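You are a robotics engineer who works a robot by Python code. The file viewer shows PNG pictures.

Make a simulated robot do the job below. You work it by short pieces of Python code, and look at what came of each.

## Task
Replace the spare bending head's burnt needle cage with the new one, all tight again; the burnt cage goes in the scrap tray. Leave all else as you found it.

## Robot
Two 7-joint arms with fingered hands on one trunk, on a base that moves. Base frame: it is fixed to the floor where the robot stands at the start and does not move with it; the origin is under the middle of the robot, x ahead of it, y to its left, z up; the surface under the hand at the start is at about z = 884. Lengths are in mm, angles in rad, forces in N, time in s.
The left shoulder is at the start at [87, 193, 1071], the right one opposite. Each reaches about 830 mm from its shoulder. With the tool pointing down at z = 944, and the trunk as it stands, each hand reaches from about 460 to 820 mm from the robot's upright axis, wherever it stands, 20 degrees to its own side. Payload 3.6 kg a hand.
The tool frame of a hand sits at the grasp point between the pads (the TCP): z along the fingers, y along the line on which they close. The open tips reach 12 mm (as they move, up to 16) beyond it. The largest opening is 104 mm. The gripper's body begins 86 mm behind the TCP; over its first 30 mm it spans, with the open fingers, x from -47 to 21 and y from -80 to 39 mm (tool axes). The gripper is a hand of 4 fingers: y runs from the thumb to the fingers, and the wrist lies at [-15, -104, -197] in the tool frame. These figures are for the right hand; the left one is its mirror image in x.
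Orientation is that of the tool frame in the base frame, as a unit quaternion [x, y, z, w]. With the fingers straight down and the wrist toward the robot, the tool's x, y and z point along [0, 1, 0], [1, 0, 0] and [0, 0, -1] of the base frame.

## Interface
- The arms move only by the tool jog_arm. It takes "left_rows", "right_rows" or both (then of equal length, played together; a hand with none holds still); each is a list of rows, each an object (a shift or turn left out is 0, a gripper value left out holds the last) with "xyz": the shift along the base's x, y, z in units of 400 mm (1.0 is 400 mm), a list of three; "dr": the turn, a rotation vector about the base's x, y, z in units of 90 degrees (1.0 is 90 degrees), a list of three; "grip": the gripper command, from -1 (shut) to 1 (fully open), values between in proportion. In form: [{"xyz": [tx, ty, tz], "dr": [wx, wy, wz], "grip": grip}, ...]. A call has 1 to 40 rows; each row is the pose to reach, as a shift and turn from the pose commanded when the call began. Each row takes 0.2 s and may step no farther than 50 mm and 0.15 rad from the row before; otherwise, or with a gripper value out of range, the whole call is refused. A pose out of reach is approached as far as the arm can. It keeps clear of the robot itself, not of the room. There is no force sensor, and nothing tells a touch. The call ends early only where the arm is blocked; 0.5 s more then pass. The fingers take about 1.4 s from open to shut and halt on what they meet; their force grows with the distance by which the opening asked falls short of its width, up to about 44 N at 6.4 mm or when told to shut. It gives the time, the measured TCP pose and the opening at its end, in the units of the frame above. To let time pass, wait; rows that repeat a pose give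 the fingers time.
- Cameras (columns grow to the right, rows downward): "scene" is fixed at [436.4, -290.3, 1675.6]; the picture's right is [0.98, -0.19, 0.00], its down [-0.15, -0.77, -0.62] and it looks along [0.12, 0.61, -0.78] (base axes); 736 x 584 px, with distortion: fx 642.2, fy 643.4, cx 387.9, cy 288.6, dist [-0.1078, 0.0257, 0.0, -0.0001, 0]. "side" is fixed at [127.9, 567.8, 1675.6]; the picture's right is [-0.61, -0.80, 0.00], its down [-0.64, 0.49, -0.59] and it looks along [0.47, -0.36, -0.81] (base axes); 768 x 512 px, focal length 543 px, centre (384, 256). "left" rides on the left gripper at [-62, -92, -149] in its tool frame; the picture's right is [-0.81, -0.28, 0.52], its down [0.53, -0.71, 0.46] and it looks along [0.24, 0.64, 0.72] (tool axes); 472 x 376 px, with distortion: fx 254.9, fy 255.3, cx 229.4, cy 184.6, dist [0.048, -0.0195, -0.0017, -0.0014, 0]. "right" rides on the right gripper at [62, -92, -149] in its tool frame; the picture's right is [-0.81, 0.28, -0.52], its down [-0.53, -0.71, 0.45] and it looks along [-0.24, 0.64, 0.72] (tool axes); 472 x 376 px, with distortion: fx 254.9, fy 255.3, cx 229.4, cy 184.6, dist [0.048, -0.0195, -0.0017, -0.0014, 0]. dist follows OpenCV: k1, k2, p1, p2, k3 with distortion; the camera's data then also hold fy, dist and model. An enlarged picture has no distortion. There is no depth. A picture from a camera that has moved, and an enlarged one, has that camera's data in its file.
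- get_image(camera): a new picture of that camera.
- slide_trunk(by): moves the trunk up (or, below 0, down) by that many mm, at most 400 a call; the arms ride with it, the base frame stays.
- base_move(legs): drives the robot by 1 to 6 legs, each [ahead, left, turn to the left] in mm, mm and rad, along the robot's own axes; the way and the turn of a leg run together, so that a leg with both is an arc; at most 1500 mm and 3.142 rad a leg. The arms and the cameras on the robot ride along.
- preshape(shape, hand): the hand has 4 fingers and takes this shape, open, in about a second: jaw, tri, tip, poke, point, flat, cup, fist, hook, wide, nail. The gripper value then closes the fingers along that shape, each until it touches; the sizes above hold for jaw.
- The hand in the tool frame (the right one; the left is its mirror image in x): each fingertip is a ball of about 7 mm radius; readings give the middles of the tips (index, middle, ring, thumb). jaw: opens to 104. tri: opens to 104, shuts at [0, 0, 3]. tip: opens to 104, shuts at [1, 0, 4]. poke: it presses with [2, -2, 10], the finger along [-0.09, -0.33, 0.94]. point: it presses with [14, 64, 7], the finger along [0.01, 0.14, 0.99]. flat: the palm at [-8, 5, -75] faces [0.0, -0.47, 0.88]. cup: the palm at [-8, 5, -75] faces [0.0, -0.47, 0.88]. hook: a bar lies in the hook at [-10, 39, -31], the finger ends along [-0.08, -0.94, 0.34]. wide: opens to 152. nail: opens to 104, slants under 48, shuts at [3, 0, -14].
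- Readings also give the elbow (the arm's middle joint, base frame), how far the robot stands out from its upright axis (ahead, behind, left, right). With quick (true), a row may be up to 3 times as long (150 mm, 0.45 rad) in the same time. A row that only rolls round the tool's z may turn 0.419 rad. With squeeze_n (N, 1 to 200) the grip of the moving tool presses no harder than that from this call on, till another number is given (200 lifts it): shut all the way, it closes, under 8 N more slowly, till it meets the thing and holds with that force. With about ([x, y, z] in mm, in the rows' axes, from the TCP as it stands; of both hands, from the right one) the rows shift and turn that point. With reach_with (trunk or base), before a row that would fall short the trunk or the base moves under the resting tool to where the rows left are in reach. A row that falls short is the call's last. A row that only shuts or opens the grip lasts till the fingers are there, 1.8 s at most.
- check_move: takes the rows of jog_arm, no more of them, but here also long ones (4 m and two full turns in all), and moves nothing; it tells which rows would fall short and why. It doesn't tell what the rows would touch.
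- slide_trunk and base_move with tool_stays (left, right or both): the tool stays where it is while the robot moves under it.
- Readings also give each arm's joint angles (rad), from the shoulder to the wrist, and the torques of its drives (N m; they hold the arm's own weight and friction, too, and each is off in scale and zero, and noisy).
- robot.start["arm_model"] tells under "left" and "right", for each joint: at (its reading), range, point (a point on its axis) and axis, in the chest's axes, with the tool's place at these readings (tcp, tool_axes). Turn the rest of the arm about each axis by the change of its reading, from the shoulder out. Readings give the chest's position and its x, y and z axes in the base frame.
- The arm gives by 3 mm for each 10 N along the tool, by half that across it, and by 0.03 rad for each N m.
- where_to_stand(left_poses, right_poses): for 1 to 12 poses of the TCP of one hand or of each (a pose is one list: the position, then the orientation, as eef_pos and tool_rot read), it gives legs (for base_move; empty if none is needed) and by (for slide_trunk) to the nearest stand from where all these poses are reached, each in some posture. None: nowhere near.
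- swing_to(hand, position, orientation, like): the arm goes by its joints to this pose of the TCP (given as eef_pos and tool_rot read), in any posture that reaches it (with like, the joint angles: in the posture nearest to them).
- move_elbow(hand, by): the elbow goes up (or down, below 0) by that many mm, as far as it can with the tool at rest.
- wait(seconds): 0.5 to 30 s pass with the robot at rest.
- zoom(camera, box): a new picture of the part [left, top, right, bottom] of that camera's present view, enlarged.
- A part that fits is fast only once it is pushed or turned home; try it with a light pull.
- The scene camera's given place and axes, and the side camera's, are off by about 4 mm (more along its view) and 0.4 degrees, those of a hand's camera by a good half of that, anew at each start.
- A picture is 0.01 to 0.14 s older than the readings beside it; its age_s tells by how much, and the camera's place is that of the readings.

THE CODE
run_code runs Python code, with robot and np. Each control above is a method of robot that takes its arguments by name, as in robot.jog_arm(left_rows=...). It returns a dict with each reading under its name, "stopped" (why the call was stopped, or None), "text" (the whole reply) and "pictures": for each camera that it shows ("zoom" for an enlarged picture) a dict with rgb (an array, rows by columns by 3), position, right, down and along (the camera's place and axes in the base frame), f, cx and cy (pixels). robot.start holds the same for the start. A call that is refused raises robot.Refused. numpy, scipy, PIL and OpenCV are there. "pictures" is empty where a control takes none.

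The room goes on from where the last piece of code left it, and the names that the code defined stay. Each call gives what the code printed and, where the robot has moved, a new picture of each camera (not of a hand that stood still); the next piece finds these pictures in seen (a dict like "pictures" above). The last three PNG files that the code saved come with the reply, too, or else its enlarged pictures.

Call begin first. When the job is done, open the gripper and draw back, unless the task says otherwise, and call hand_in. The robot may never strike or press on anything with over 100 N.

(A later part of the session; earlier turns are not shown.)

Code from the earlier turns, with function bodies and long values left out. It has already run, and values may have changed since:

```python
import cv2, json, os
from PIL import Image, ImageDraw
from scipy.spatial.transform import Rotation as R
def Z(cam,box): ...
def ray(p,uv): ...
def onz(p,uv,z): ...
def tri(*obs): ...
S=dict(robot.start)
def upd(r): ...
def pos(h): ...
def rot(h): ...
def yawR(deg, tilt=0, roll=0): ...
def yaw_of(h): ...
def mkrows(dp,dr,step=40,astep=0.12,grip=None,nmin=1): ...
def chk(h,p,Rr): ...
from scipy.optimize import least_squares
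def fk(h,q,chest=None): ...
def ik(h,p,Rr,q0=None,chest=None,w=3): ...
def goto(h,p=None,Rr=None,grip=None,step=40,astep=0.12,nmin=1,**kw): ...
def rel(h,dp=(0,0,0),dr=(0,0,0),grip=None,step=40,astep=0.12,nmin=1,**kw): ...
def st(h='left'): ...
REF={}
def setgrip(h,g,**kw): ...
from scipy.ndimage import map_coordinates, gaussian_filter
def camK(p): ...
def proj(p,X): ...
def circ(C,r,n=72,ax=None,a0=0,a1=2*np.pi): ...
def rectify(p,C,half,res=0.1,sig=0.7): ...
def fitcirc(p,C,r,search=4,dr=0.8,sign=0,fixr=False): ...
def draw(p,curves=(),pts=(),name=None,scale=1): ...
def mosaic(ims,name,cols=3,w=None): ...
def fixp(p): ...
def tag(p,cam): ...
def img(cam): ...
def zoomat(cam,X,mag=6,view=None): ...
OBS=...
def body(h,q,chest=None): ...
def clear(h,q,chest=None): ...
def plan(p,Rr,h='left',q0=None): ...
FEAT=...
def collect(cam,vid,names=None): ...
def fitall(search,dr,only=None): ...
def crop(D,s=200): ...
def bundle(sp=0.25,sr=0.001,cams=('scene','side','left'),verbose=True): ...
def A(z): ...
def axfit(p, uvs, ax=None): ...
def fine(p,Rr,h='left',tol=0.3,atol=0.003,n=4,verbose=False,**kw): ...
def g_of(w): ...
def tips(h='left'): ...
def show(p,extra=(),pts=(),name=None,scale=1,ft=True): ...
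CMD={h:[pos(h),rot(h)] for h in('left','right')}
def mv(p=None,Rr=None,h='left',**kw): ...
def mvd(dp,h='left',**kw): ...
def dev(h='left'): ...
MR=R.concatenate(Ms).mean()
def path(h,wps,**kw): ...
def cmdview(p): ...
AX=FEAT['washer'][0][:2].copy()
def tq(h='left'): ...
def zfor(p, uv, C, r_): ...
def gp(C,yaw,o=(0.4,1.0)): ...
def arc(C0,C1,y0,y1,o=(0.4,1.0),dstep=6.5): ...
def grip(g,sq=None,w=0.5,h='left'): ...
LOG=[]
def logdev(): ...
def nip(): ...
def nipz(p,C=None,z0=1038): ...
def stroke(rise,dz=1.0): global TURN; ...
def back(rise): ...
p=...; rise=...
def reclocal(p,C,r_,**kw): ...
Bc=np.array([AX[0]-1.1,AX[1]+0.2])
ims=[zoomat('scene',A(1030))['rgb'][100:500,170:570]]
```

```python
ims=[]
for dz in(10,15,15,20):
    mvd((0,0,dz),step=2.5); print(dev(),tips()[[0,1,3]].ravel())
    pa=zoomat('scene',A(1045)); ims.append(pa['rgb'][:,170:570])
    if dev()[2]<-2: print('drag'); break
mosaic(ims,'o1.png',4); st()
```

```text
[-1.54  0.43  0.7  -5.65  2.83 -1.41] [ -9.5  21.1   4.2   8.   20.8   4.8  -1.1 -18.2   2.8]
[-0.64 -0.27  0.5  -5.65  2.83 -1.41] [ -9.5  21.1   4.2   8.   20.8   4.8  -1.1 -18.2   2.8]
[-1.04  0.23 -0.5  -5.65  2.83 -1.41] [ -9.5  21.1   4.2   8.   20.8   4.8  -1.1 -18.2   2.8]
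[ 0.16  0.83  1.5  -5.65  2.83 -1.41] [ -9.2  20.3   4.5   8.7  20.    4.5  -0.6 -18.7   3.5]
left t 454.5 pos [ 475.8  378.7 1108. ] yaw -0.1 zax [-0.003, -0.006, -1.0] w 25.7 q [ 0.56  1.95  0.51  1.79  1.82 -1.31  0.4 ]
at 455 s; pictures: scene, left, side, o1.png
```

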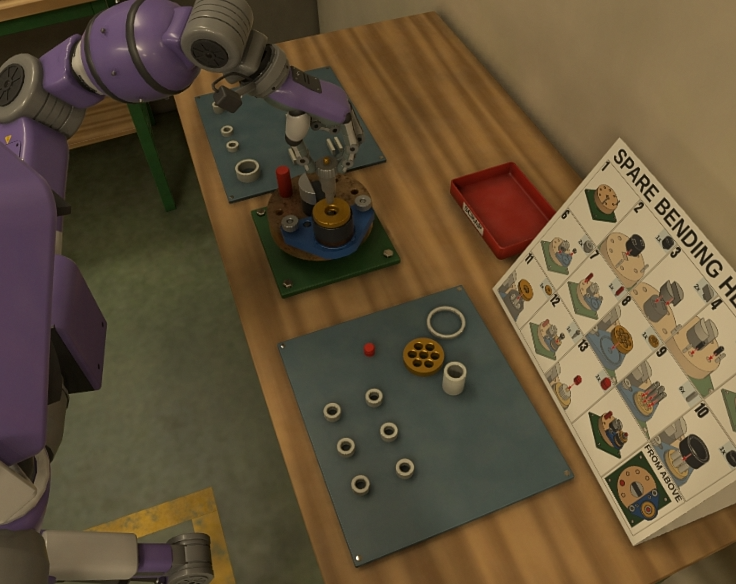

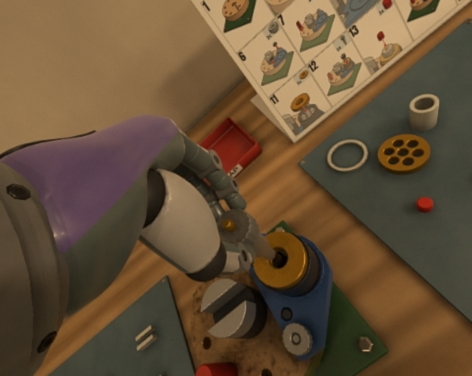

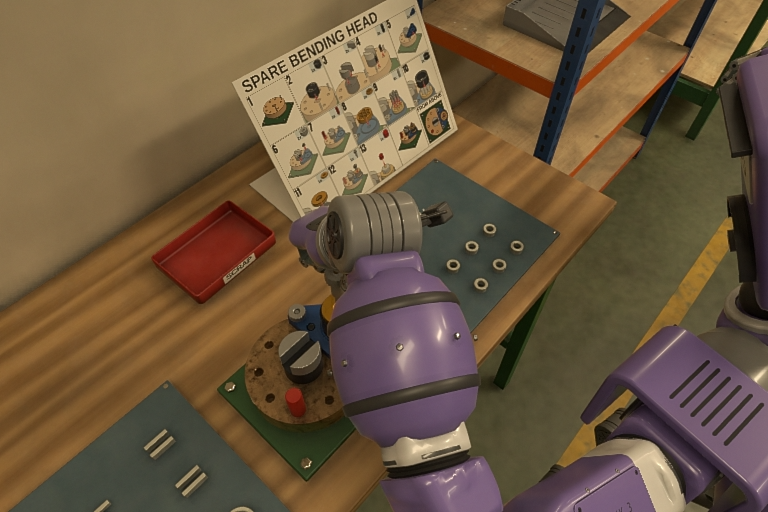

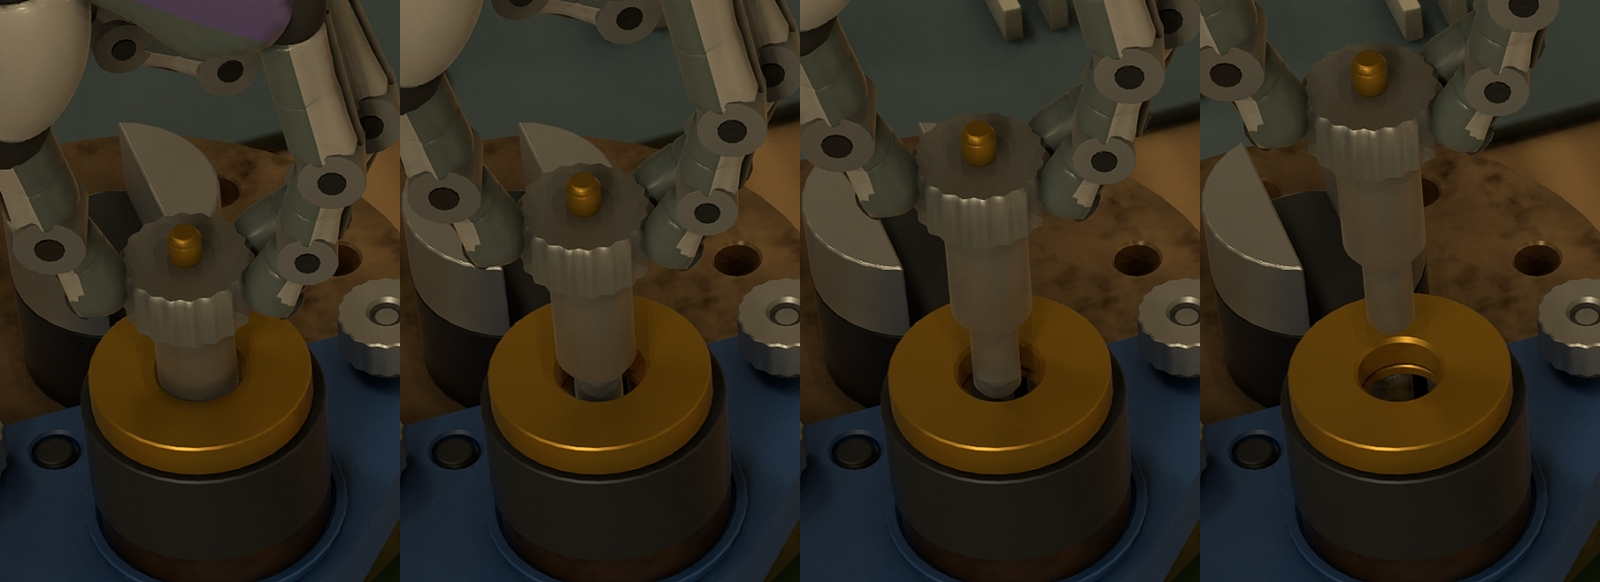

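```python
def sil(p,B,ax,r_,h0,h1,n=12):
    ax=np.array(ax,float);ax/=np.linalg.norm(ax); o=camK(p)[3]; v=o-B; v=v-ax*(v@ax); D=np.linalg.norm(v); v/=D; w=np.cross(ax,v)
    c=r_/D; s_=np.sqrt(1-c*c); hs=np.linspace(h0,h1,n)
    return [B+np.outer(hs,ax)+r_*(c*v+sg*s_*w) for sg in(1,-1)]
def model(p,B,ax,segs,n=40):
    ax=np.array(ax,float);ax/=np.linalg.norm(ax);cs=[]
    for r_,h0,h1 in segs: cs.append(np.vstack([circ(B+ax*h0,r_,n,ax),circ(B+ax*h1,r_,n,ax)]+sil(p,B,ax,r_,h0,h1)))
    return cs
P,Q=CMD['left']; B=np.r_[Bc,P[2]+1.5]   # top of the head
segs=[(16,0,-14),(9.7,-14,-51),(6,-51,-76),(3.7,0,8)]
pa=zoomat('scene',A(1075)); pb=cmdview(zoomat('left',A(1075),3.5))
draw(pa,model(pa,B,[0,0,1],segs),name='o1.png',scale=1.5); draw(pb,model(pb,B,[0,0,1],segs),name='o2.png',scale=2);
print(plan(np.r_[FEAT['tube'][0][:2],965],yawR(0)))
```

```text
{'err': np.float64(0.0), 'margin': np.float64(0.16), 'clear': (np.float64(78.2), 'roller', 2)}
at 455 s; pictures: o1.png, o2.png
```

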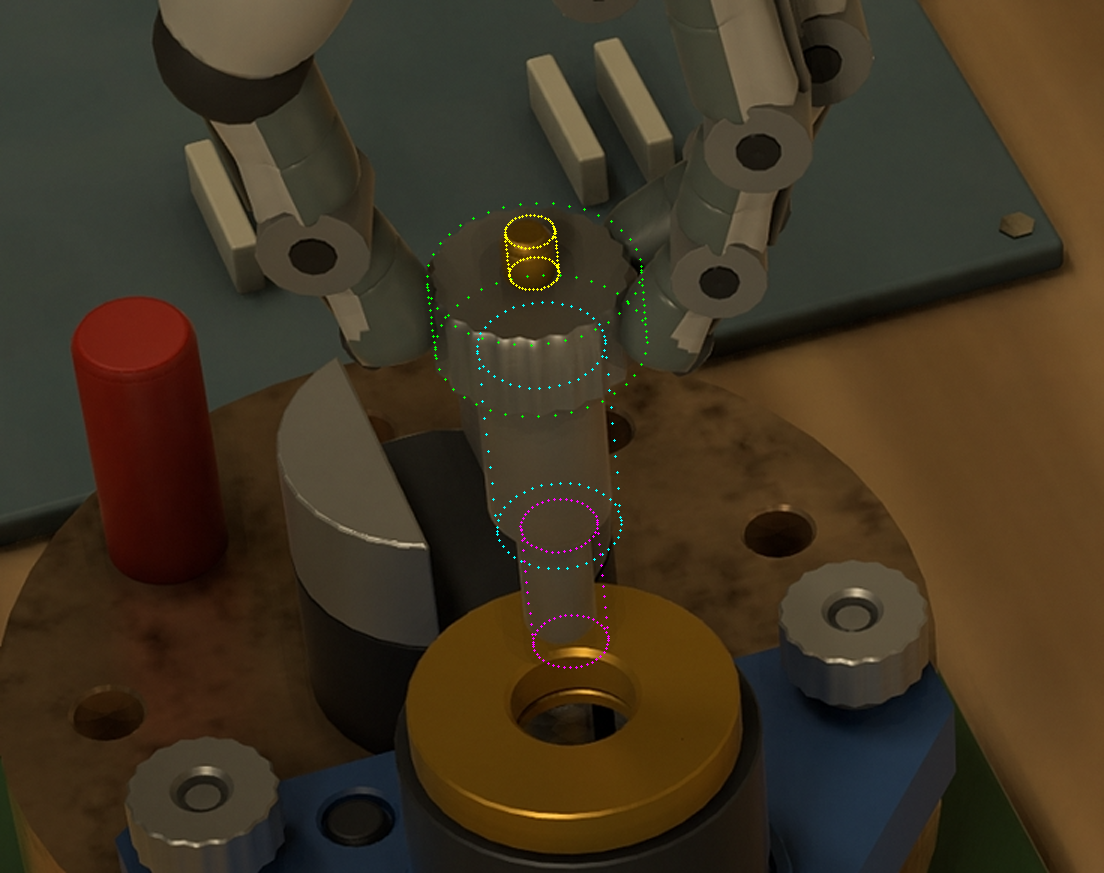

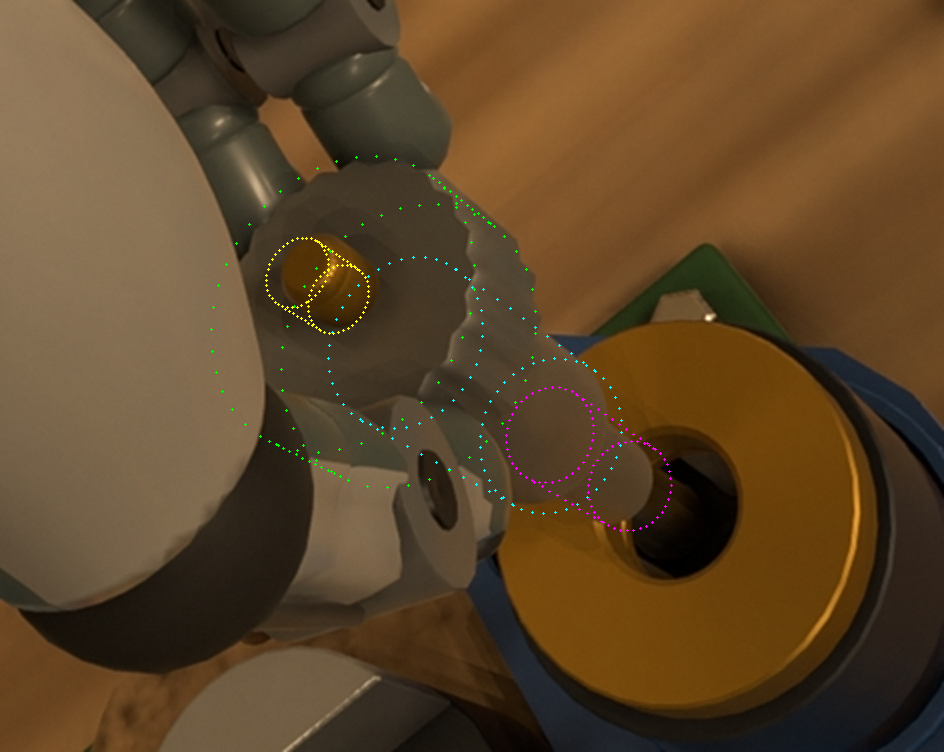

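```python
def axis_of(t): a=np.array([t[0],t[1],1.]); return a/np.linalg.norm(a)
def edgepts(p,x,mdl):
    # x: B(3), tilt(2).  mdl items: ('c',r,h,part,n) or ('s',r,h0,h1,n).  gives points and tangents
    B=x[:3];ax=axis_of(x[3:5]);o=p['_o']; v=o-B; v=v-ax*(v@ax); D=np.linalg.norm(v); v=v/D; w=np.cross(ax,v)
    X=[];T=[]
    for m in mdl:
        if m[0]=='c':
            _,r_,h,part,n=m
            a=np.linspace(*{'all':(0,2*np.pi),'near':(-1.35,1.35),'far':(np.pi-1.5,np.pi+1.5)}[part],n,endpoint=(part!='all'))
            X.append(B+ax*h+r_*(np.outer(np.cos(a),v)+np.outer(np.sin(a),w)));T.append(-np.outer(np.sin(a),v)+np.outer(np.cos(a),w))
        else:
            _,r_,h0,h1,n=m; c=min(r_/D,0.9); s_=np.sqrt(1-c*c); hs=np.linspace(h0,h1,n)
            for sg in(1,-1): X.append(B+np.outer(hs,ax)+r_*(c*v+sg*s_*w));T.append(np.tile(ax,(n,1)))
    return np.vstack(X),np.vstack(T)
def prep(p):
    K,dd,Rm,o=camK(p); p['_o']=o; p['_R']=Rm; p['_K']=K
    if '_im' not in p: p['_im']=gaussian_filter(np.log(p['rgb'].astype(float)+12),(0.9,0.9,0))
def fproj(p,X):
    Y=(X-p['_o'])@p['_R'].T; K=p['_K']
    return np.c_[K[0,0]*Y[:,0]/Y[:,2]+K[0,2],K[1,1]*Y[:,1]/Y[:,2]+K[1,2]],Y[:,2]/K[0,0]
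def occl(p,X,spheres):
    if spheres is None: return np.zeros(len(X),bool)
    o=p['_o']; V=X-o; L=np.linalg.norm(V,axis=1); V=V/L[:,None]; m=np.zeros(len(X),bool)
    for c,r_ in spheres:
        t=V@(c-o); d2=np.sum((c-o)**2)-t*t
        m|=(d2<r_*r_)&(t<L+2)
    return m
def handspheres(P=None,Q=None):
    if P is None: P,Q=CMD['left']
    t=tips(); out=[]
    for i in((0,1) if S['left_shape'] in('tri','jaw') else (0,)):
        for s_,r_ in((0,7.6),(6,7.6),(12,8.5),(18,9.5),(26,9)): out.append((t[i]+np.array([0,0.5,-0.87])*s_,r_))
    for s_,r_ in((0,8.8),(7,8.8),(14,9.5),(21,11.5),(30,10),(40,10.5)): out.append((t[3]+np.array([0,-0.47,-0.88])*s_+[0,0,0.5],r_))
    return [(P+Q.apply(c),r_) for c,r_ in out]
def fitpose(views,x0,mdl,ws=(2.5,1.2,0.6,0.4),sig=(3,3,3,0.1,0.1),spheres=None,thr=0.012,starts=1):
    for p in views: prep(p)
    x0=np.array(x0,float); sig=np.array(sig,float); rng=np.random.default_rng(0); best=None
    for s_i in range(starts):
        x=x0+(rng.normal(size=5)*np.minimum(sig,[1,1,1,.04,.04]) if s_i else 0)
        for w in ws:
            obs=[]
            for p in views:
                ml=mdl[p['cam']] if isinstance(mdl,dict) else mdl
                X,T=edgepts(p,x,ml); u,sc_=fproj(p,X); u2,_=fproj(p,X+0.1*T); t=u2-u; t/=np.linalg.norm(t,axis=1)[:,None]; n=np.c_[-t[:,1],t[:,0]]
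                offs=np.arange(-w,w+.01,0.05); H,W=p['rgb'].shape[:2]
                U=u[:,None,:]+n[:,None,:]*(offs[None,:,None]/sc_[:,None,None])
                g=0
                for k in range(3):
                    pr=np.mean([map_coordinates(p['_im'][...,k],[U[...,1]+j*t[:,1,None],U[...,0]+j*t[:,0,None]],order=1,mode='nearest') for j in(-2,0,2)],0)
                    g=g+np.gradient(pr,axis=1)**2
                g=np.sqrt(g/3)*sc_[:,None]/0.05
                pk=np.zeros_like(g,bool); pk[:,1:-1]=(g[:,1:-1]>g[:,:-2])&(g[:,1:-1]>=g[:,2:])
                pk&=(g>thr)&(g>0.3*g.max(1,keepdims=True))
                ok=(u[:,0]>3)&(u[:,0]<W-3)&(u[:,1]>3)&(u[:,1]<H-3)&~occl(p,X,spheres)
                cand=np.where(pk,offs[None,:],1e3)
                obs.append((p,ml,u,n,sc_,cand,ok,pk.any(1)))
            def f(y,raw=False):
                out=[]
                for p,ml,u,n,sc_,cand,ok,has in obs:
                    uu,_=fproj(p,edgepts(p,y,ml)[0]); dd=np.sum((uu-u)*n,1)*sc_
                    e=dd[:,None]-cand; e=e[np.arange(len(e)),np.abs(e).argmin(1)]
                    out.append(e[ok] if raw else e[ok&has])
                if raw: return out
                e=np.concatenate(out); c=w/4
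                return np.r_[np.sign(e)*np.sqrt(np.log1p((e/c)**2))*c/0.2,(y-x0)/sig]
            x=least_squares(f,x,x_scale=[1,1,1,.03,.03],max_nfev=15).x
        e=f(x,True); score=sum(np.exp(-(k/0.2)**2).sum() for k in e)
        if best is None or score>best[0]: best=(score,x,[(int((np.abs(k)<0.25).sum()),len(k)) for k in e])
    return best[1],best[2]
def showfit(views,x,mdl,name='o1.png',extra=(),spheres=None,size=600,half=None,ret=False):
    ims=[]
    for p in views:
        prep(p); ml=mdl[p['cam']] if isinstance(mdl,dict) else mdl
        X,_=edgepts(p,x,ml); oc=occl(p,X,spheres); u,sc_=fproj(p,X)
        al=np.vstack([u]+[fproj(p,e)[0] for e in extra]); c=(al.max(0)+al.min(0))/2; h=(np.abs(al-c).max()+5/sc_[0]) if half is None else half/sc_[0]
        k=size/2/h; M=np.array([[k,0,size/2-c[0]*k],[0,k,size/2-c[1]*k]])
        o=cv2.warpAffine(np.ascontiguousarray(p['rgb']),M,(size,size),flags=cv2.INTER_CUBIC); o=np.clip(255*(o/255.)**0.75,0,255).astype(np.uint8)
        for uu in u[~oc]: cv2.circle(o,tuple(int(round(z)) for z in M@np.r_[uu,1]),1,(0,255,0),-1)
        for j,e in enumerate(extra):
            for uu in fproj(p,e)[0]: cv2.circle(o,tuple(int(round(z)) for z in M@np.r_[uu,1]),1,[(255,0,255),(0,255,255),(255,255,0)][j%3],-1)
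        ims.append(o)
    if ret: return ims
    mosaic(ims,name,len(ims))
BOLT=[('c',15.6,0,'all',30),('c',15.6,-14,'near',12),('s',9.5,-26,-46,10),('c',9.5,-49,'near',10),('s',5.9,-57,-69,8),('c',5.3,-72.5,'near',8),('s',3.8,1.5,6.5,4),('c',3.8,0,'near',6)]
hs=handspheres()
x,q=fitpose([pa,pb],np.r_[B,0.02,0],BOLT,spheres=hs,starts=4); print(x,q)
showfit([pa,pb],x,BOLT,spheres=hs,size=700)
```

```text
[ 475.92  376.68 1109.69    0.01   -0.02] [(73, 106), (58, 88)]
at 455 s; pictures: o1.png
```

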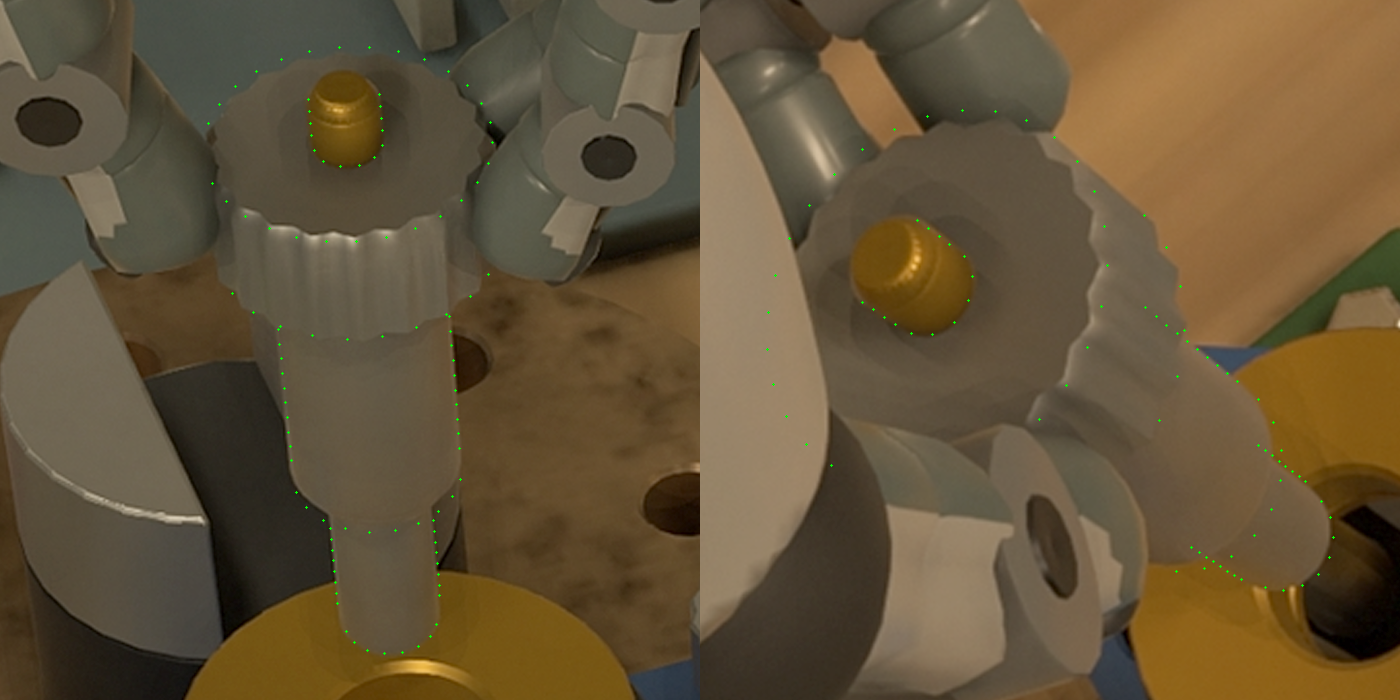

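```python
def sethold(x):
    global HELD
    P,Q=CMD['left']; HELD=(Q.inv().apply(x[:3]-P),Q.inv().apply(axis_of(x[3:5]))); print('held at',HELD[0],'axis',np.round(HELD[1],3).tolist())
def hp(B,yaw,Q0=None):
    Q=yawR(yaw) if Q0 is None else Q0; a=Q.apply(HELD[1]); v=np.cross(a,[0,0,1.]); s_=np.linalg.norm(v)
    Q=R.from_rotvec(v/max(s_,1e-9)*np.arcsin(s_))*Q
    return (np.array(B,float)-Q.apply(HELD[0]),Q)
def heldx():
    P,Q=CMD['left']; a=Q.apply(HELD[1]); return np.r_[P+Q.apply(HELD[0]),a[0]/a[2],a[1]/a[2]]
sethold(x)
TB=FEAT['tube'][0][:2]
mvd((0,0,20),step=10)
path('left',[hp(np.r_[TB,1125],-10)+(25,),hp(np.r_[TB,1006],-10)+(15,)]); st(); print(dev(),clear('left',S['left_joint angles']))
pa=zoomat('scene',np.r_[TB,970]); pb=cmdview(zoomat('left',np.r_[TB,970],3.5)); hs=handspheres()
x,q=fitpose([pa,pb],heldx(),BOLT,spheres=hs,starts=3); print(x,q,x-heldx())
showfit([pa,pb],x,BOLT,spheres=hs,size=700,extra=[circ(FEAT['tube'][0],15.2)])
```

```text
held at [-1.19  0.28 -3.19] axis [-0.02, 0.007, -1.0]
left t 459.7 pos [ 605.7  137.  1003. ] yaw -9.9 zax [-0.001, -0.024, -1.0] w 25.7 q [-0.28  2.46  1.01  1.71  1.62 -0.94  0.86]
[ 1.56 -1.34  0.22 -2.77  3.98  1.62] (np.float64(121.7), 'roller', 4)
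[ 604.74  137.18 1004.48    0.     -0.01] [(64, 105), (44, 88)] [ 0.54  0.   -1.52  0.   -0.01]
at 460 s; pictures: scene, left, side, o1.png
```

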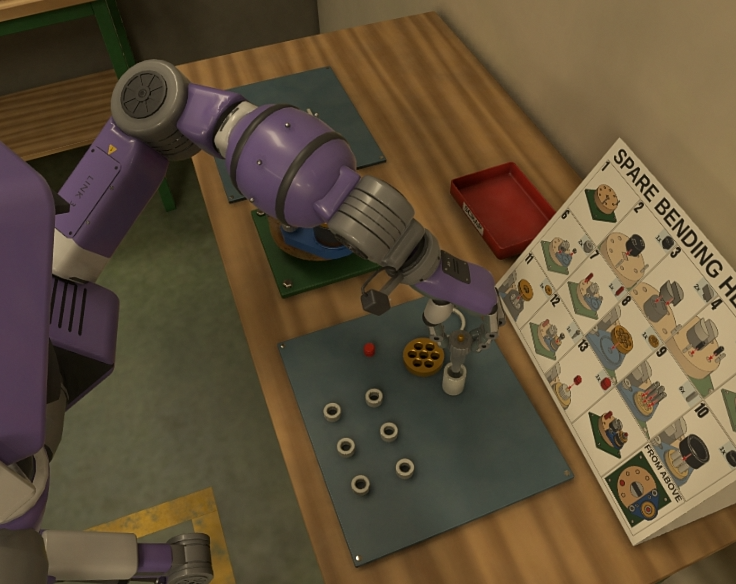

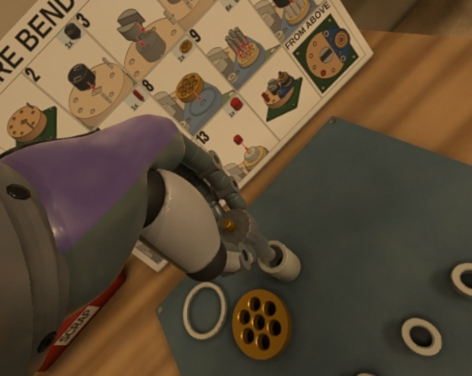

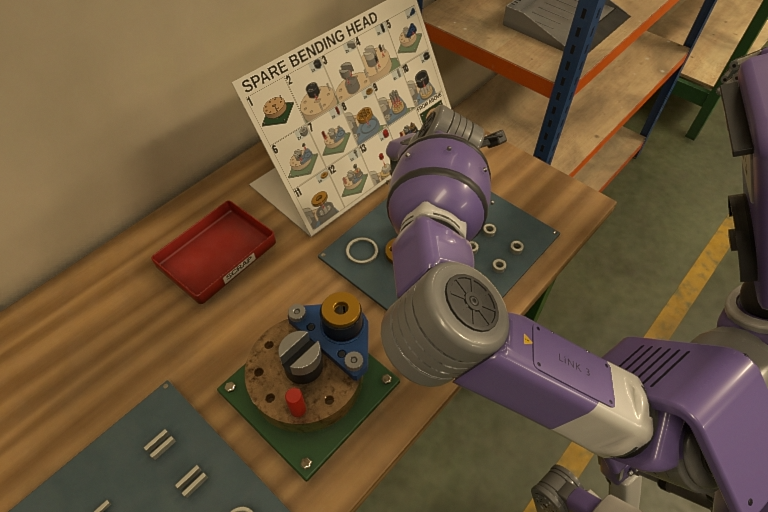

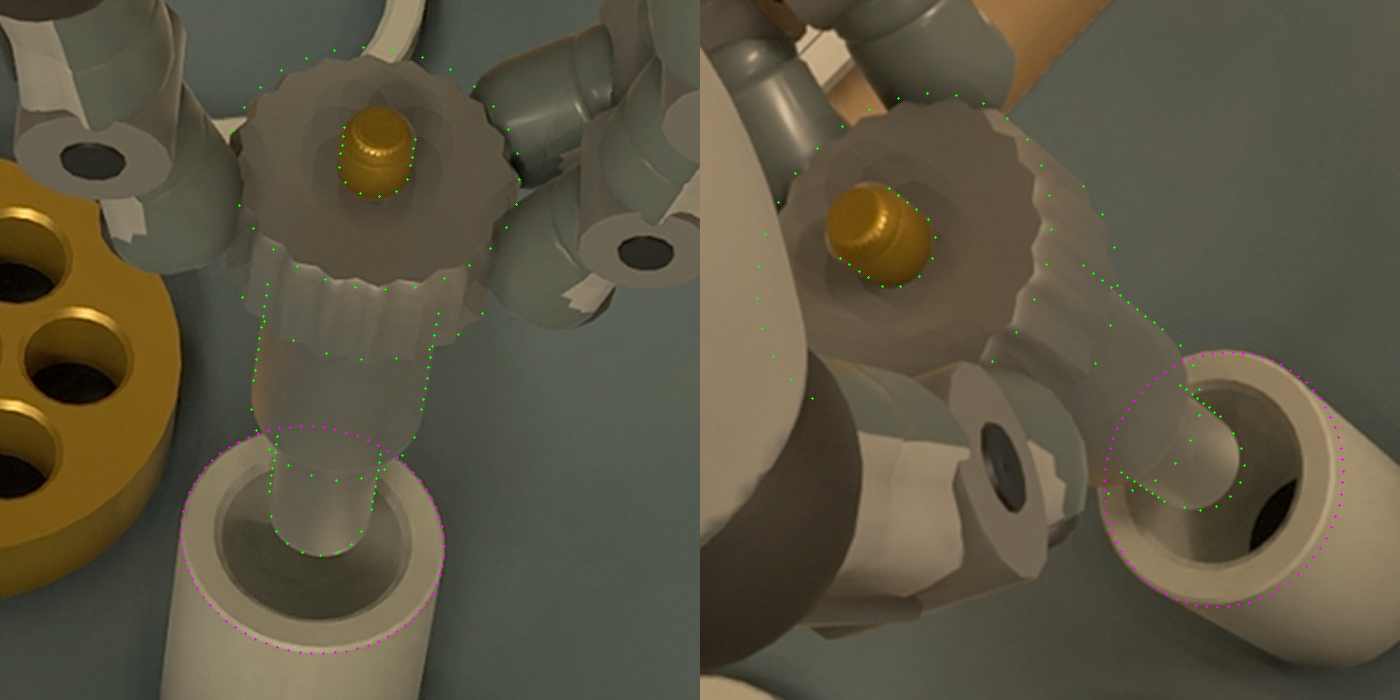

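```python
def register(pb,C,r_,search=2.5,sign=-1):
    f=fitcirc(pb,C,r_,search=search,fixr=True,sign=sign)
    sh=np.array(C,float)-f['C']; q=dict(pb); q['position']=pb['position']+sh
    print('register shift',sh[:2],'inl',round(f['inl'],2)); return q
pb2=register(pb,FEAT['tube'][0],15.2)
x,q=fitpose([pa,pb2],heldx(),BOLT,spheres=hs,starts=3); print(x,q,x-heldx())
sh=x[:2]-x[3:5]*50-TB; print('shoulder off',sh)
mvd((-sh[0],-sh[1],-20),step=4); print(dev())
for dz in(-12,-8,-3):
    mvd((0,0,dz),step=2); print(CMD['left'][0][2],dev(),tips()[[0,1,3]].ravel())
    if dev()[2]>2: break
pa=zoomat('scene',np.r_[TB,945]); pb=cmdview(zoomat('left',np.r_[TB,945],3.5)); hs=handspheres()
showfit([pa,pb],heldx(),BOLT,spheres=hs,size=700,extra=[circ(FEAT['tube'][0],15.2)]); print(heldx())
```

```text
register shift [-0.77 -0.52] inl 0.72
[ 604.52  136.83 1004.77    0.     -0.01] [(70, 106), (53, 89)] [ 0.32 -0.36 -1.23  0.   -0.01]
shoulder off [ 0.27 -0.  ]
[ 0.03  0.06 -0.68  0.06  3.75  3.16]
970.781021611986 [-1.07  0.06  0.72  0.06  3.75  3.16] [ -9.2  20.3   4.5   8.1  20.6   3.8   0.7 -19.8   2.6]
962.781021611986 [ 0.83 -1.14  0.02 -1.48  2.45  1.64] [ -9.2  20.3   4.5   8.1  20.6   3.8   0.7 -19.8   2.6]
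959.781021611986 [ 0.23 -1.34 -1.08 -1.48  2.45  1.64] [ -9.2  20.3   4.5   8.1  20.6   3.8  -1.  -18.8   2.3]
[603.93 137.19 963.    -0.     0.  ]
at 465 s; pictures: scene, left, side, o1.png
```

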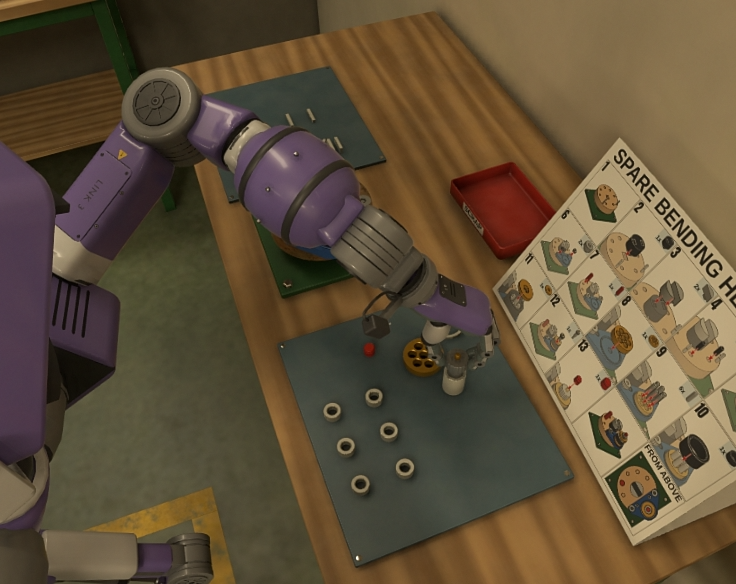

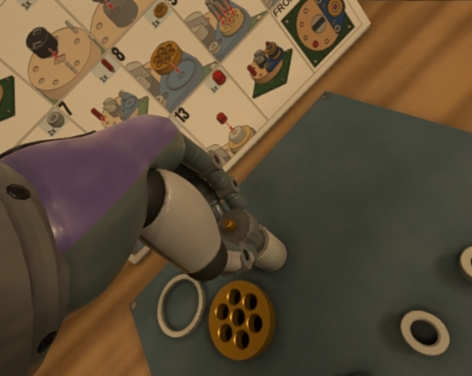

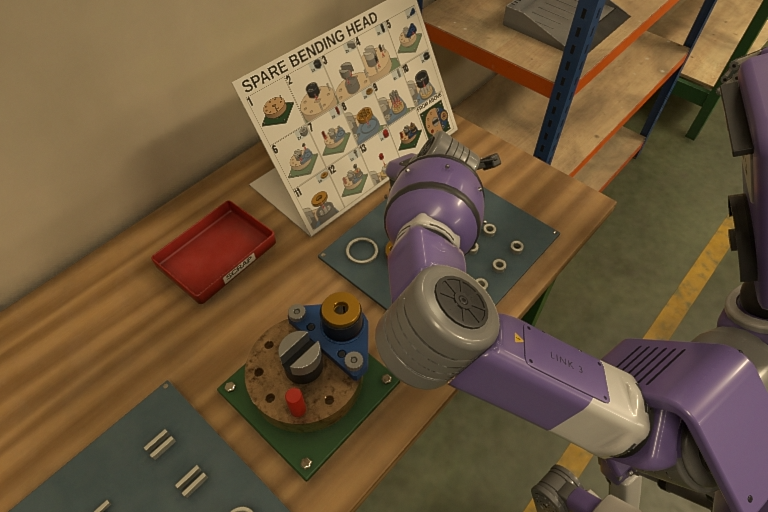

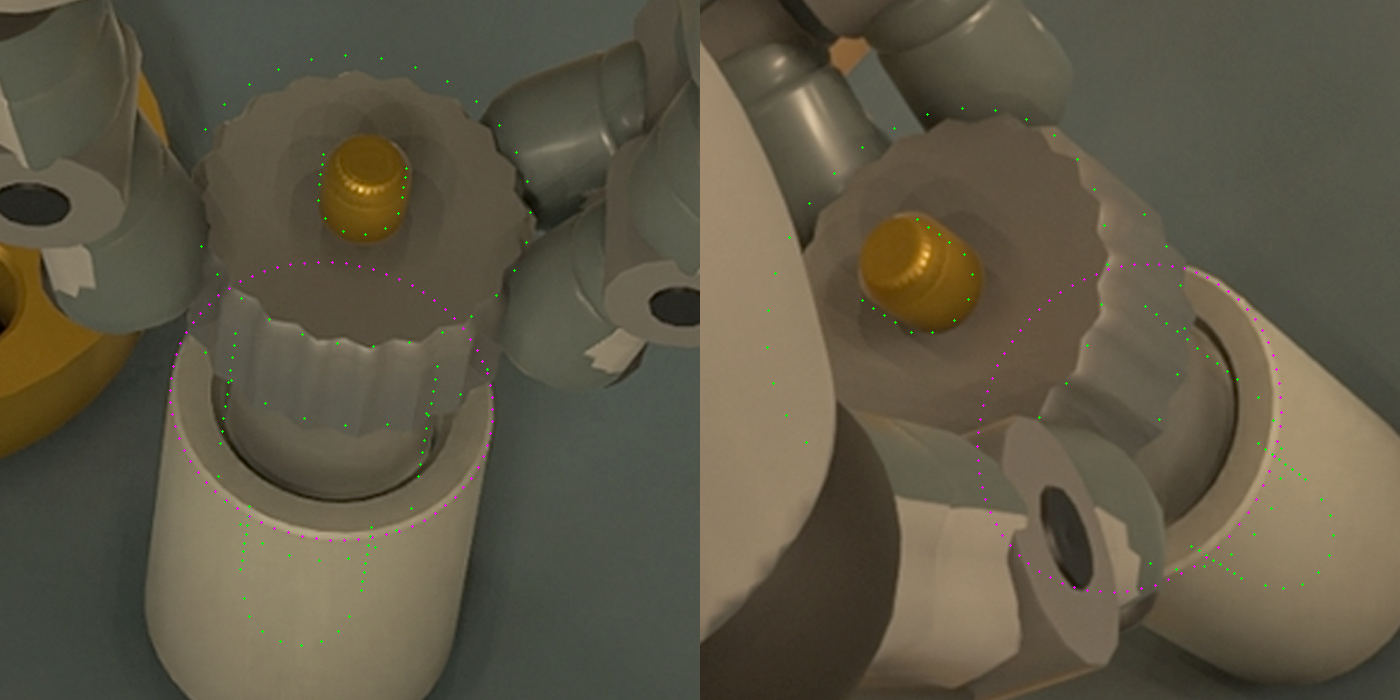

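```python
mvd((0,0,-1.5),step=1); print(dev())
BOLT_PLACE=(CMD['left'][0].copy(),CMD['left'][1])
grip(g_of(50))
mvd((0,0,30),step=8); mvd((0,0,40),step=20)
pa=zoomat('scene',np.r_[TB,945])
pw1=zoomat('side',A(1005)); 
mv((500,250,1090),yawR(0),step=25)
pw2=zoomat('side',A(1005)); 
mv((440,430,1110),yawR(0),step=25)
pw3=zoomat('scene',A(1005)); pw4=cmdview(zoomat('left',A(1005),3.5))
for p in(pw1,pw3,pw4): print(reclocal(p,A(1019.6),27.1,search=3,dr=0.3),reclocal(p,A(1019.8),10.7,search=3,dr=1))
mosaic([pa['rgb'],pw1['rgb'],pw3['rgb'],pw4['rgb']],'o1.png',2)
```

```text
[-1.27 -0.34  0.72 -1.73 -0.37  1.67]
grip 49.4 [ -9.7  31.4   4.2   7.3  32.    4.2   0.3 -33.1   3.3] dev [ 0.23 -0.74 -0.38 -1.48  2.45  1.64]
(array([ 476.08,  378.09, 1019.6 ]), 27.0, 0.82) (array([ 475.67,  378.3 , 1019.8 ]), 10.1, 0.8)
(array([ 475.98,  377.89, 1019.6 ]), 26.98, 0.92) (array([ 475.95,  377.17, 1019.8 ]), 10.09, 0.93)
(array([ 479.62,  377.68, 1019.6 ]), 27.09, 0.68) (array([ 479.22,  377.63, 1019.8 ]), 10.04, 0.92)
at 473 s; pictures: scene, left, side, o1.png
```

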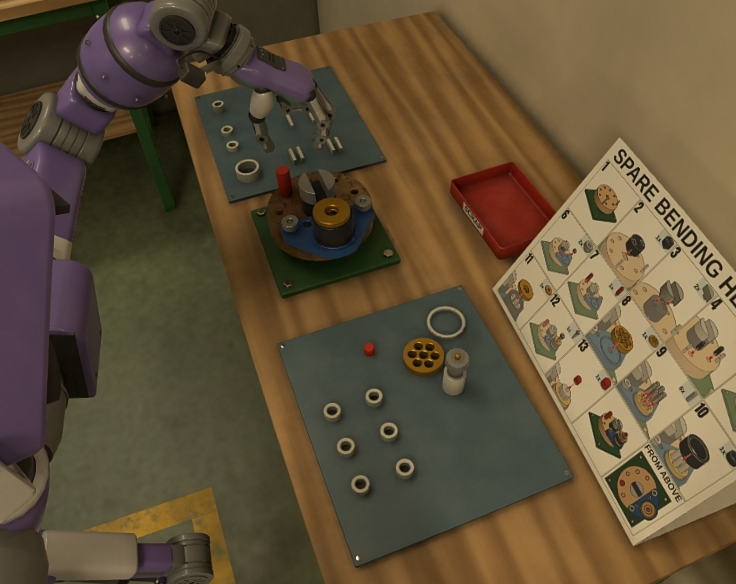

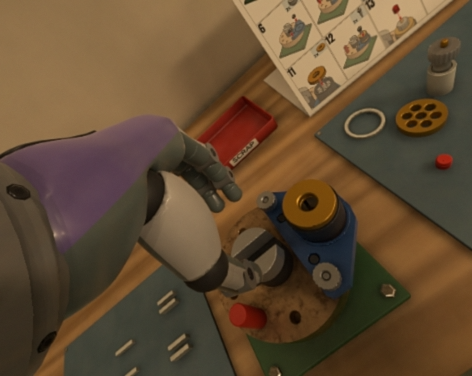

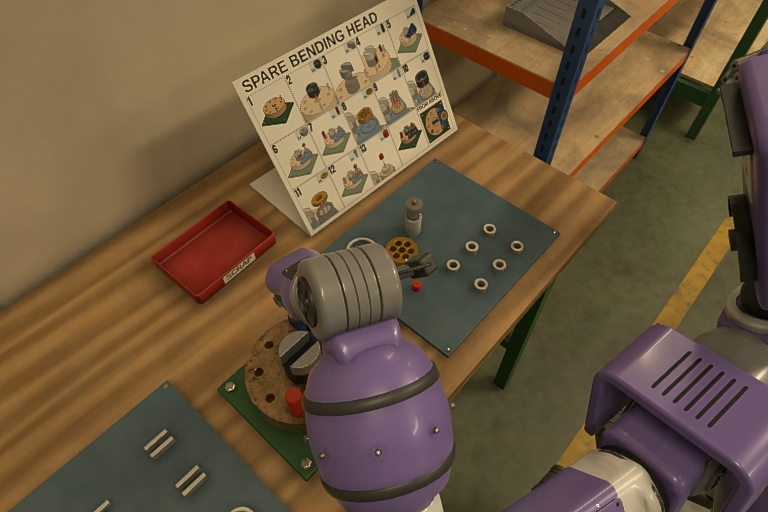

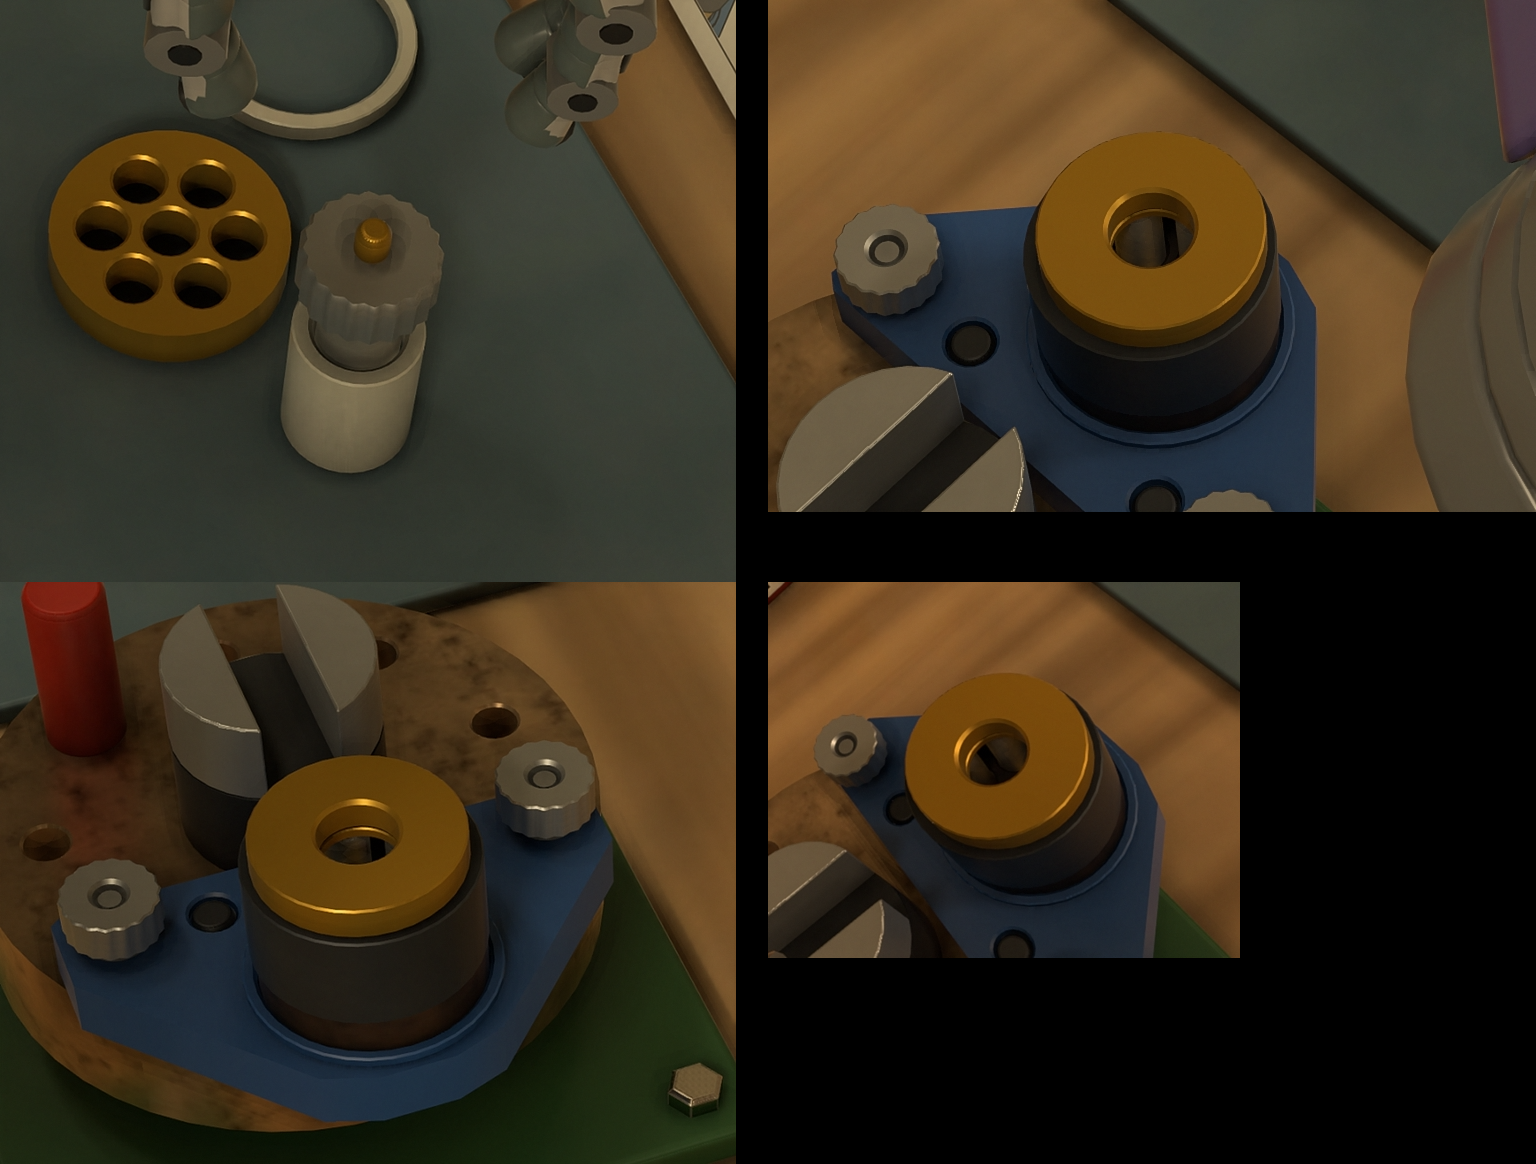

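```python
print(dev())
for i in range(3):
    mvd((0,0,-2)); upd(robot.wait(seconds=0.5))
    pr=zoomat('left',A(1005),3.5)
    print(dev(),reclocal(pr,np.r_[476,378,1019.6],27.1,search=5,dr=0.2),reclocal(cmdview(pr),np.r_[476,378,1019.6],27.1,search=5,dr=0.2))
    Rc=R.from_matrix(np.array([pr['right'],pr['down'],pr['along']]).T)
    print('  cam rot dev',1000*((Rc*MR.inv())*CMD['left'][1].inv()).as_rotvec())
print(np.mean(LOG,0)); print(np.array(LOG)[:,:7])
```

```text
[-3.1   0.5  -1.2  -7.07  1.41 -2.83]
[-1.8  -0.8  -0.7  -4.24  1.41 -2.83] (array([ 476.33,  378.7 , 1019.6 ]), 26.99, 0.79) (array([ 478.24,  377.84, 1019.6 ]), 27.01, 0.76)
  cam rot dev [-4.17  2.47 -2.08]
[-0.4  -0.7  -0.1  -4.24  1.41 -2.83] (array([ 475.91,  377.13, 1019.6 ]), 27.18, 0.79) (array([ 477.98,  378.14, 1019.6 ]), 27.07, 0.78)
  cam rot dev [-3.16  0.38 -4.63]
[-1.2   0.2  -0.3  -4.24  1.41 -2.83] (array([ 476.35,  376.69, 1019.6 ]), 26.96, 0.81) (array([ 478.02,  378.11, 1019.6 ]), 27.08, 0.77)
  cam rot dev [-4.01  1.19 -3.61]
[  -0.28   -0.22    0.06    0.37   -0.88    1.43   -0.08  476.93  377.75 1037.06]
[[  0.39  -0.08  -0.3    0.77   1.85   0.49  44.97]
 [ -0.04  -0.87   0.1    5.66   0.     2.83  -0.16]
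 [ -0.05   1.21   1.5    3.7    1.53   3.2  -45.18]
 [ -1.21  -0.88  -0.9    0.     0.     3.11  44.82]
 [ -0.44  -1.27  -0.6   -2.83  -2.83  -2.83   0.16]
 [  0.45   0.11   1.6   -0.77   1.85   5.82 -45.33]
 [ -0.31  -1.18   0.15   3.69  -1.53   0.49  44.97]
 [  0.06   0.23  -0.95   4.24  -1.41   0.    -0.  ]
 [  0.15  -0.29  -0.55   0.     0.     3.97 -45.23]
 [ -0.81   0.12   0.05   0.77   1.85   0.49  44.97]
 [ -0.04   0.13  -0.65   1.41   1.41   2.83  -0.16]
 [  0.35   0.91  -0.35  -2.93  -3.38   7.67 -45.44]
 [ -1.01  -0.68  -1.55  -1.98 -10.01  -1.36  45.08]
 [ -0.04   1.43   0.25   0.    -2.83   2.83  -0.16]
 [ -0.15   0.41   0.65   0.     0.     5.82 -45.33]
 [  0.19  -0.68   0.1    3.38   2.93  -1.36  45.08]
 [ -0.74   1.23   0.8   -1.41  -1.41  -2.83   0.16]
 [ -0.55  -0.09   0.9   -2.61   1.08  -2.34 -44.87]
 [ -0.81  -1.98  -0.1    1.85  -0.77   3.11  44.82]
 [ -0.54  -0.37   1.2   -5.65  -2.83   4.24  -0.24]
 [ -0.55  -0.99   0.5    2.61  -1.08  -3.11 -44.82]
 [ -0.11  -0.88  -0.1    0.     0.    -1.36  45.08]
 [ -0.14   0.33   0.5    2.83   0.     5.66  -0.32]
 [  0.05  -0.49  -1.9    0.77  -1.85   3.2  -45.18]
 [ -0.61   0.22   0.14  -2.93   3.38   2.34  44.87]
 [ -0.54   0.13   0.14   0.     0.     2.83  -0.16]
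 [ -1.45  -0.39  -0.56  -3.25  -7.84  -0.49 -44.97]
 [ -0.61  -0.68  -0.56   1.85  -0.77  -3.97  45.23]
 [ -0.24  -0.87  -0.66   1.41  -1.41   2.83  -0.16]
 [  0.35  -0.29   0.84   1.85   0.77   1.36 -45.08]
 [  0.59   0.12   1.34   0.77   1.85   3.11  44.82]
 [ -0.44  -0.57   0.14  -1.41  -1.41  -2.83   0.16]
 [ -0.55  -0.49   0.74   0.45  -6.31   1.36 -45.08]]
at 476 s; pictures: scene, left, side, 596_zoom.png, 600_zoom.png, 604_zoom.png
```

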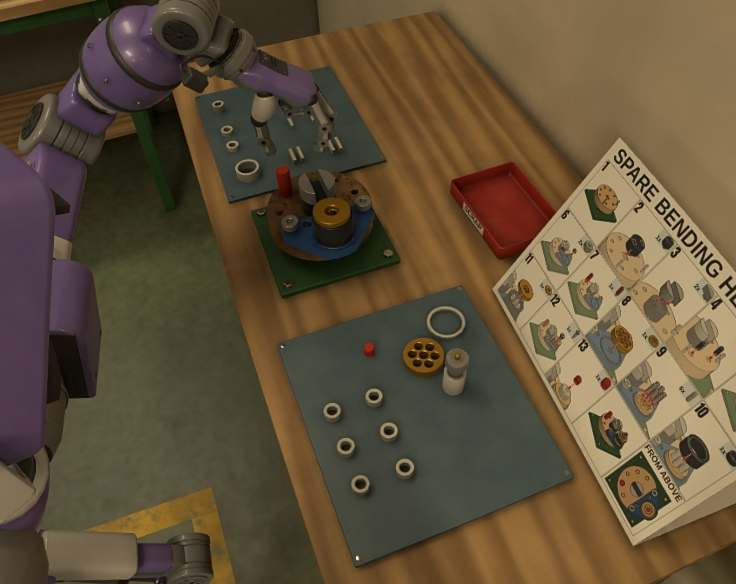

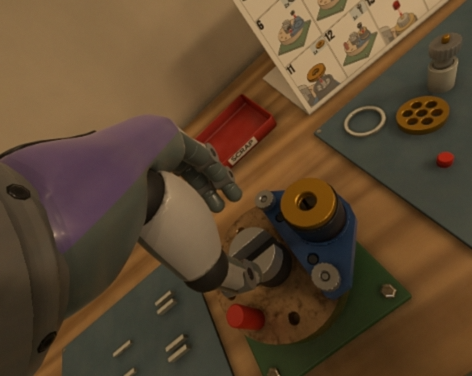

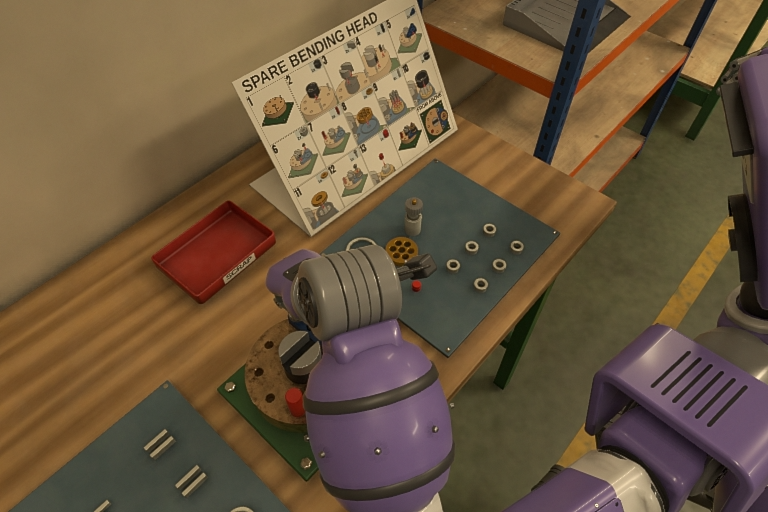

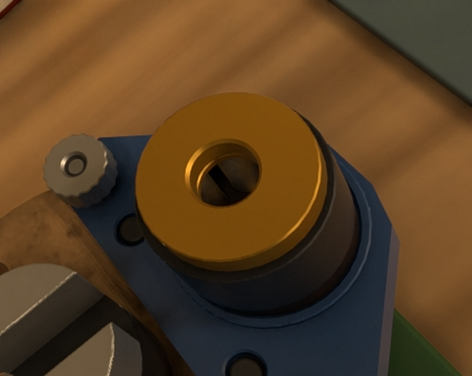

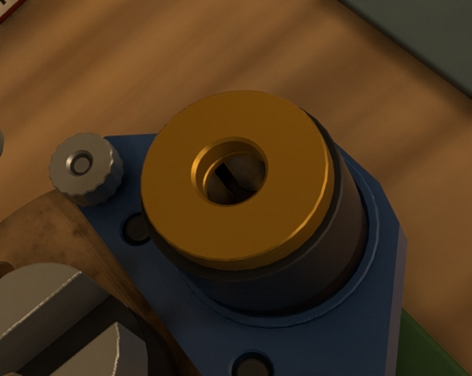

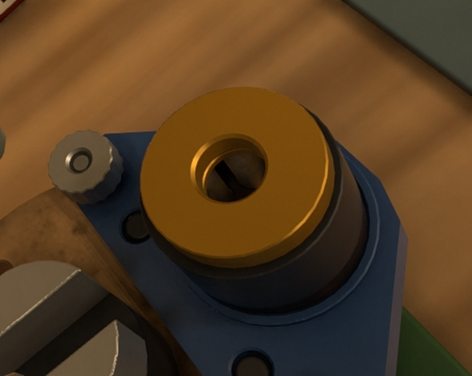

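```python
WC=np.array([476.0,378.0]); OBS['roller']=[477,378,33,1021]; OBS['tube']=[604,137,17,970]
grip(g_of(72))
path('left',[gp(np.r_[WC,1060],0)+(20,),gp(np.r_[WC,1035],0)+(6,)]); mv(*gp(np.r_[WC,1021.5],0),step=3); print(dev())
pa=zoomat('scene',np.r_[WC,1015]); pb=cmdview(zoomat('left',np.r_[WC,1015],3))
pb2=register(pb,np.r_[WC,1019.6],27.05)
cc=[circ(np.r_[WC,1019.6],27)]
mosaic([show(pa,cc),show(pb2,cc,scale=1.5)],'o1.png',2)
```

```text
grip 72.0 [ -8.5  43.2   3.7   8.2  42.2   3.7   0.  -43.6   2.8] dev [-1.2   0.2  -0.3  -4.24  1.41 -2.83]
[ 0.2  -0.3   0.   -4.24  1.41 -2.83]
register shift [-0.56  0.37] inl 0.38
at 481 s; pictures: scene, left, side, o1.png
```

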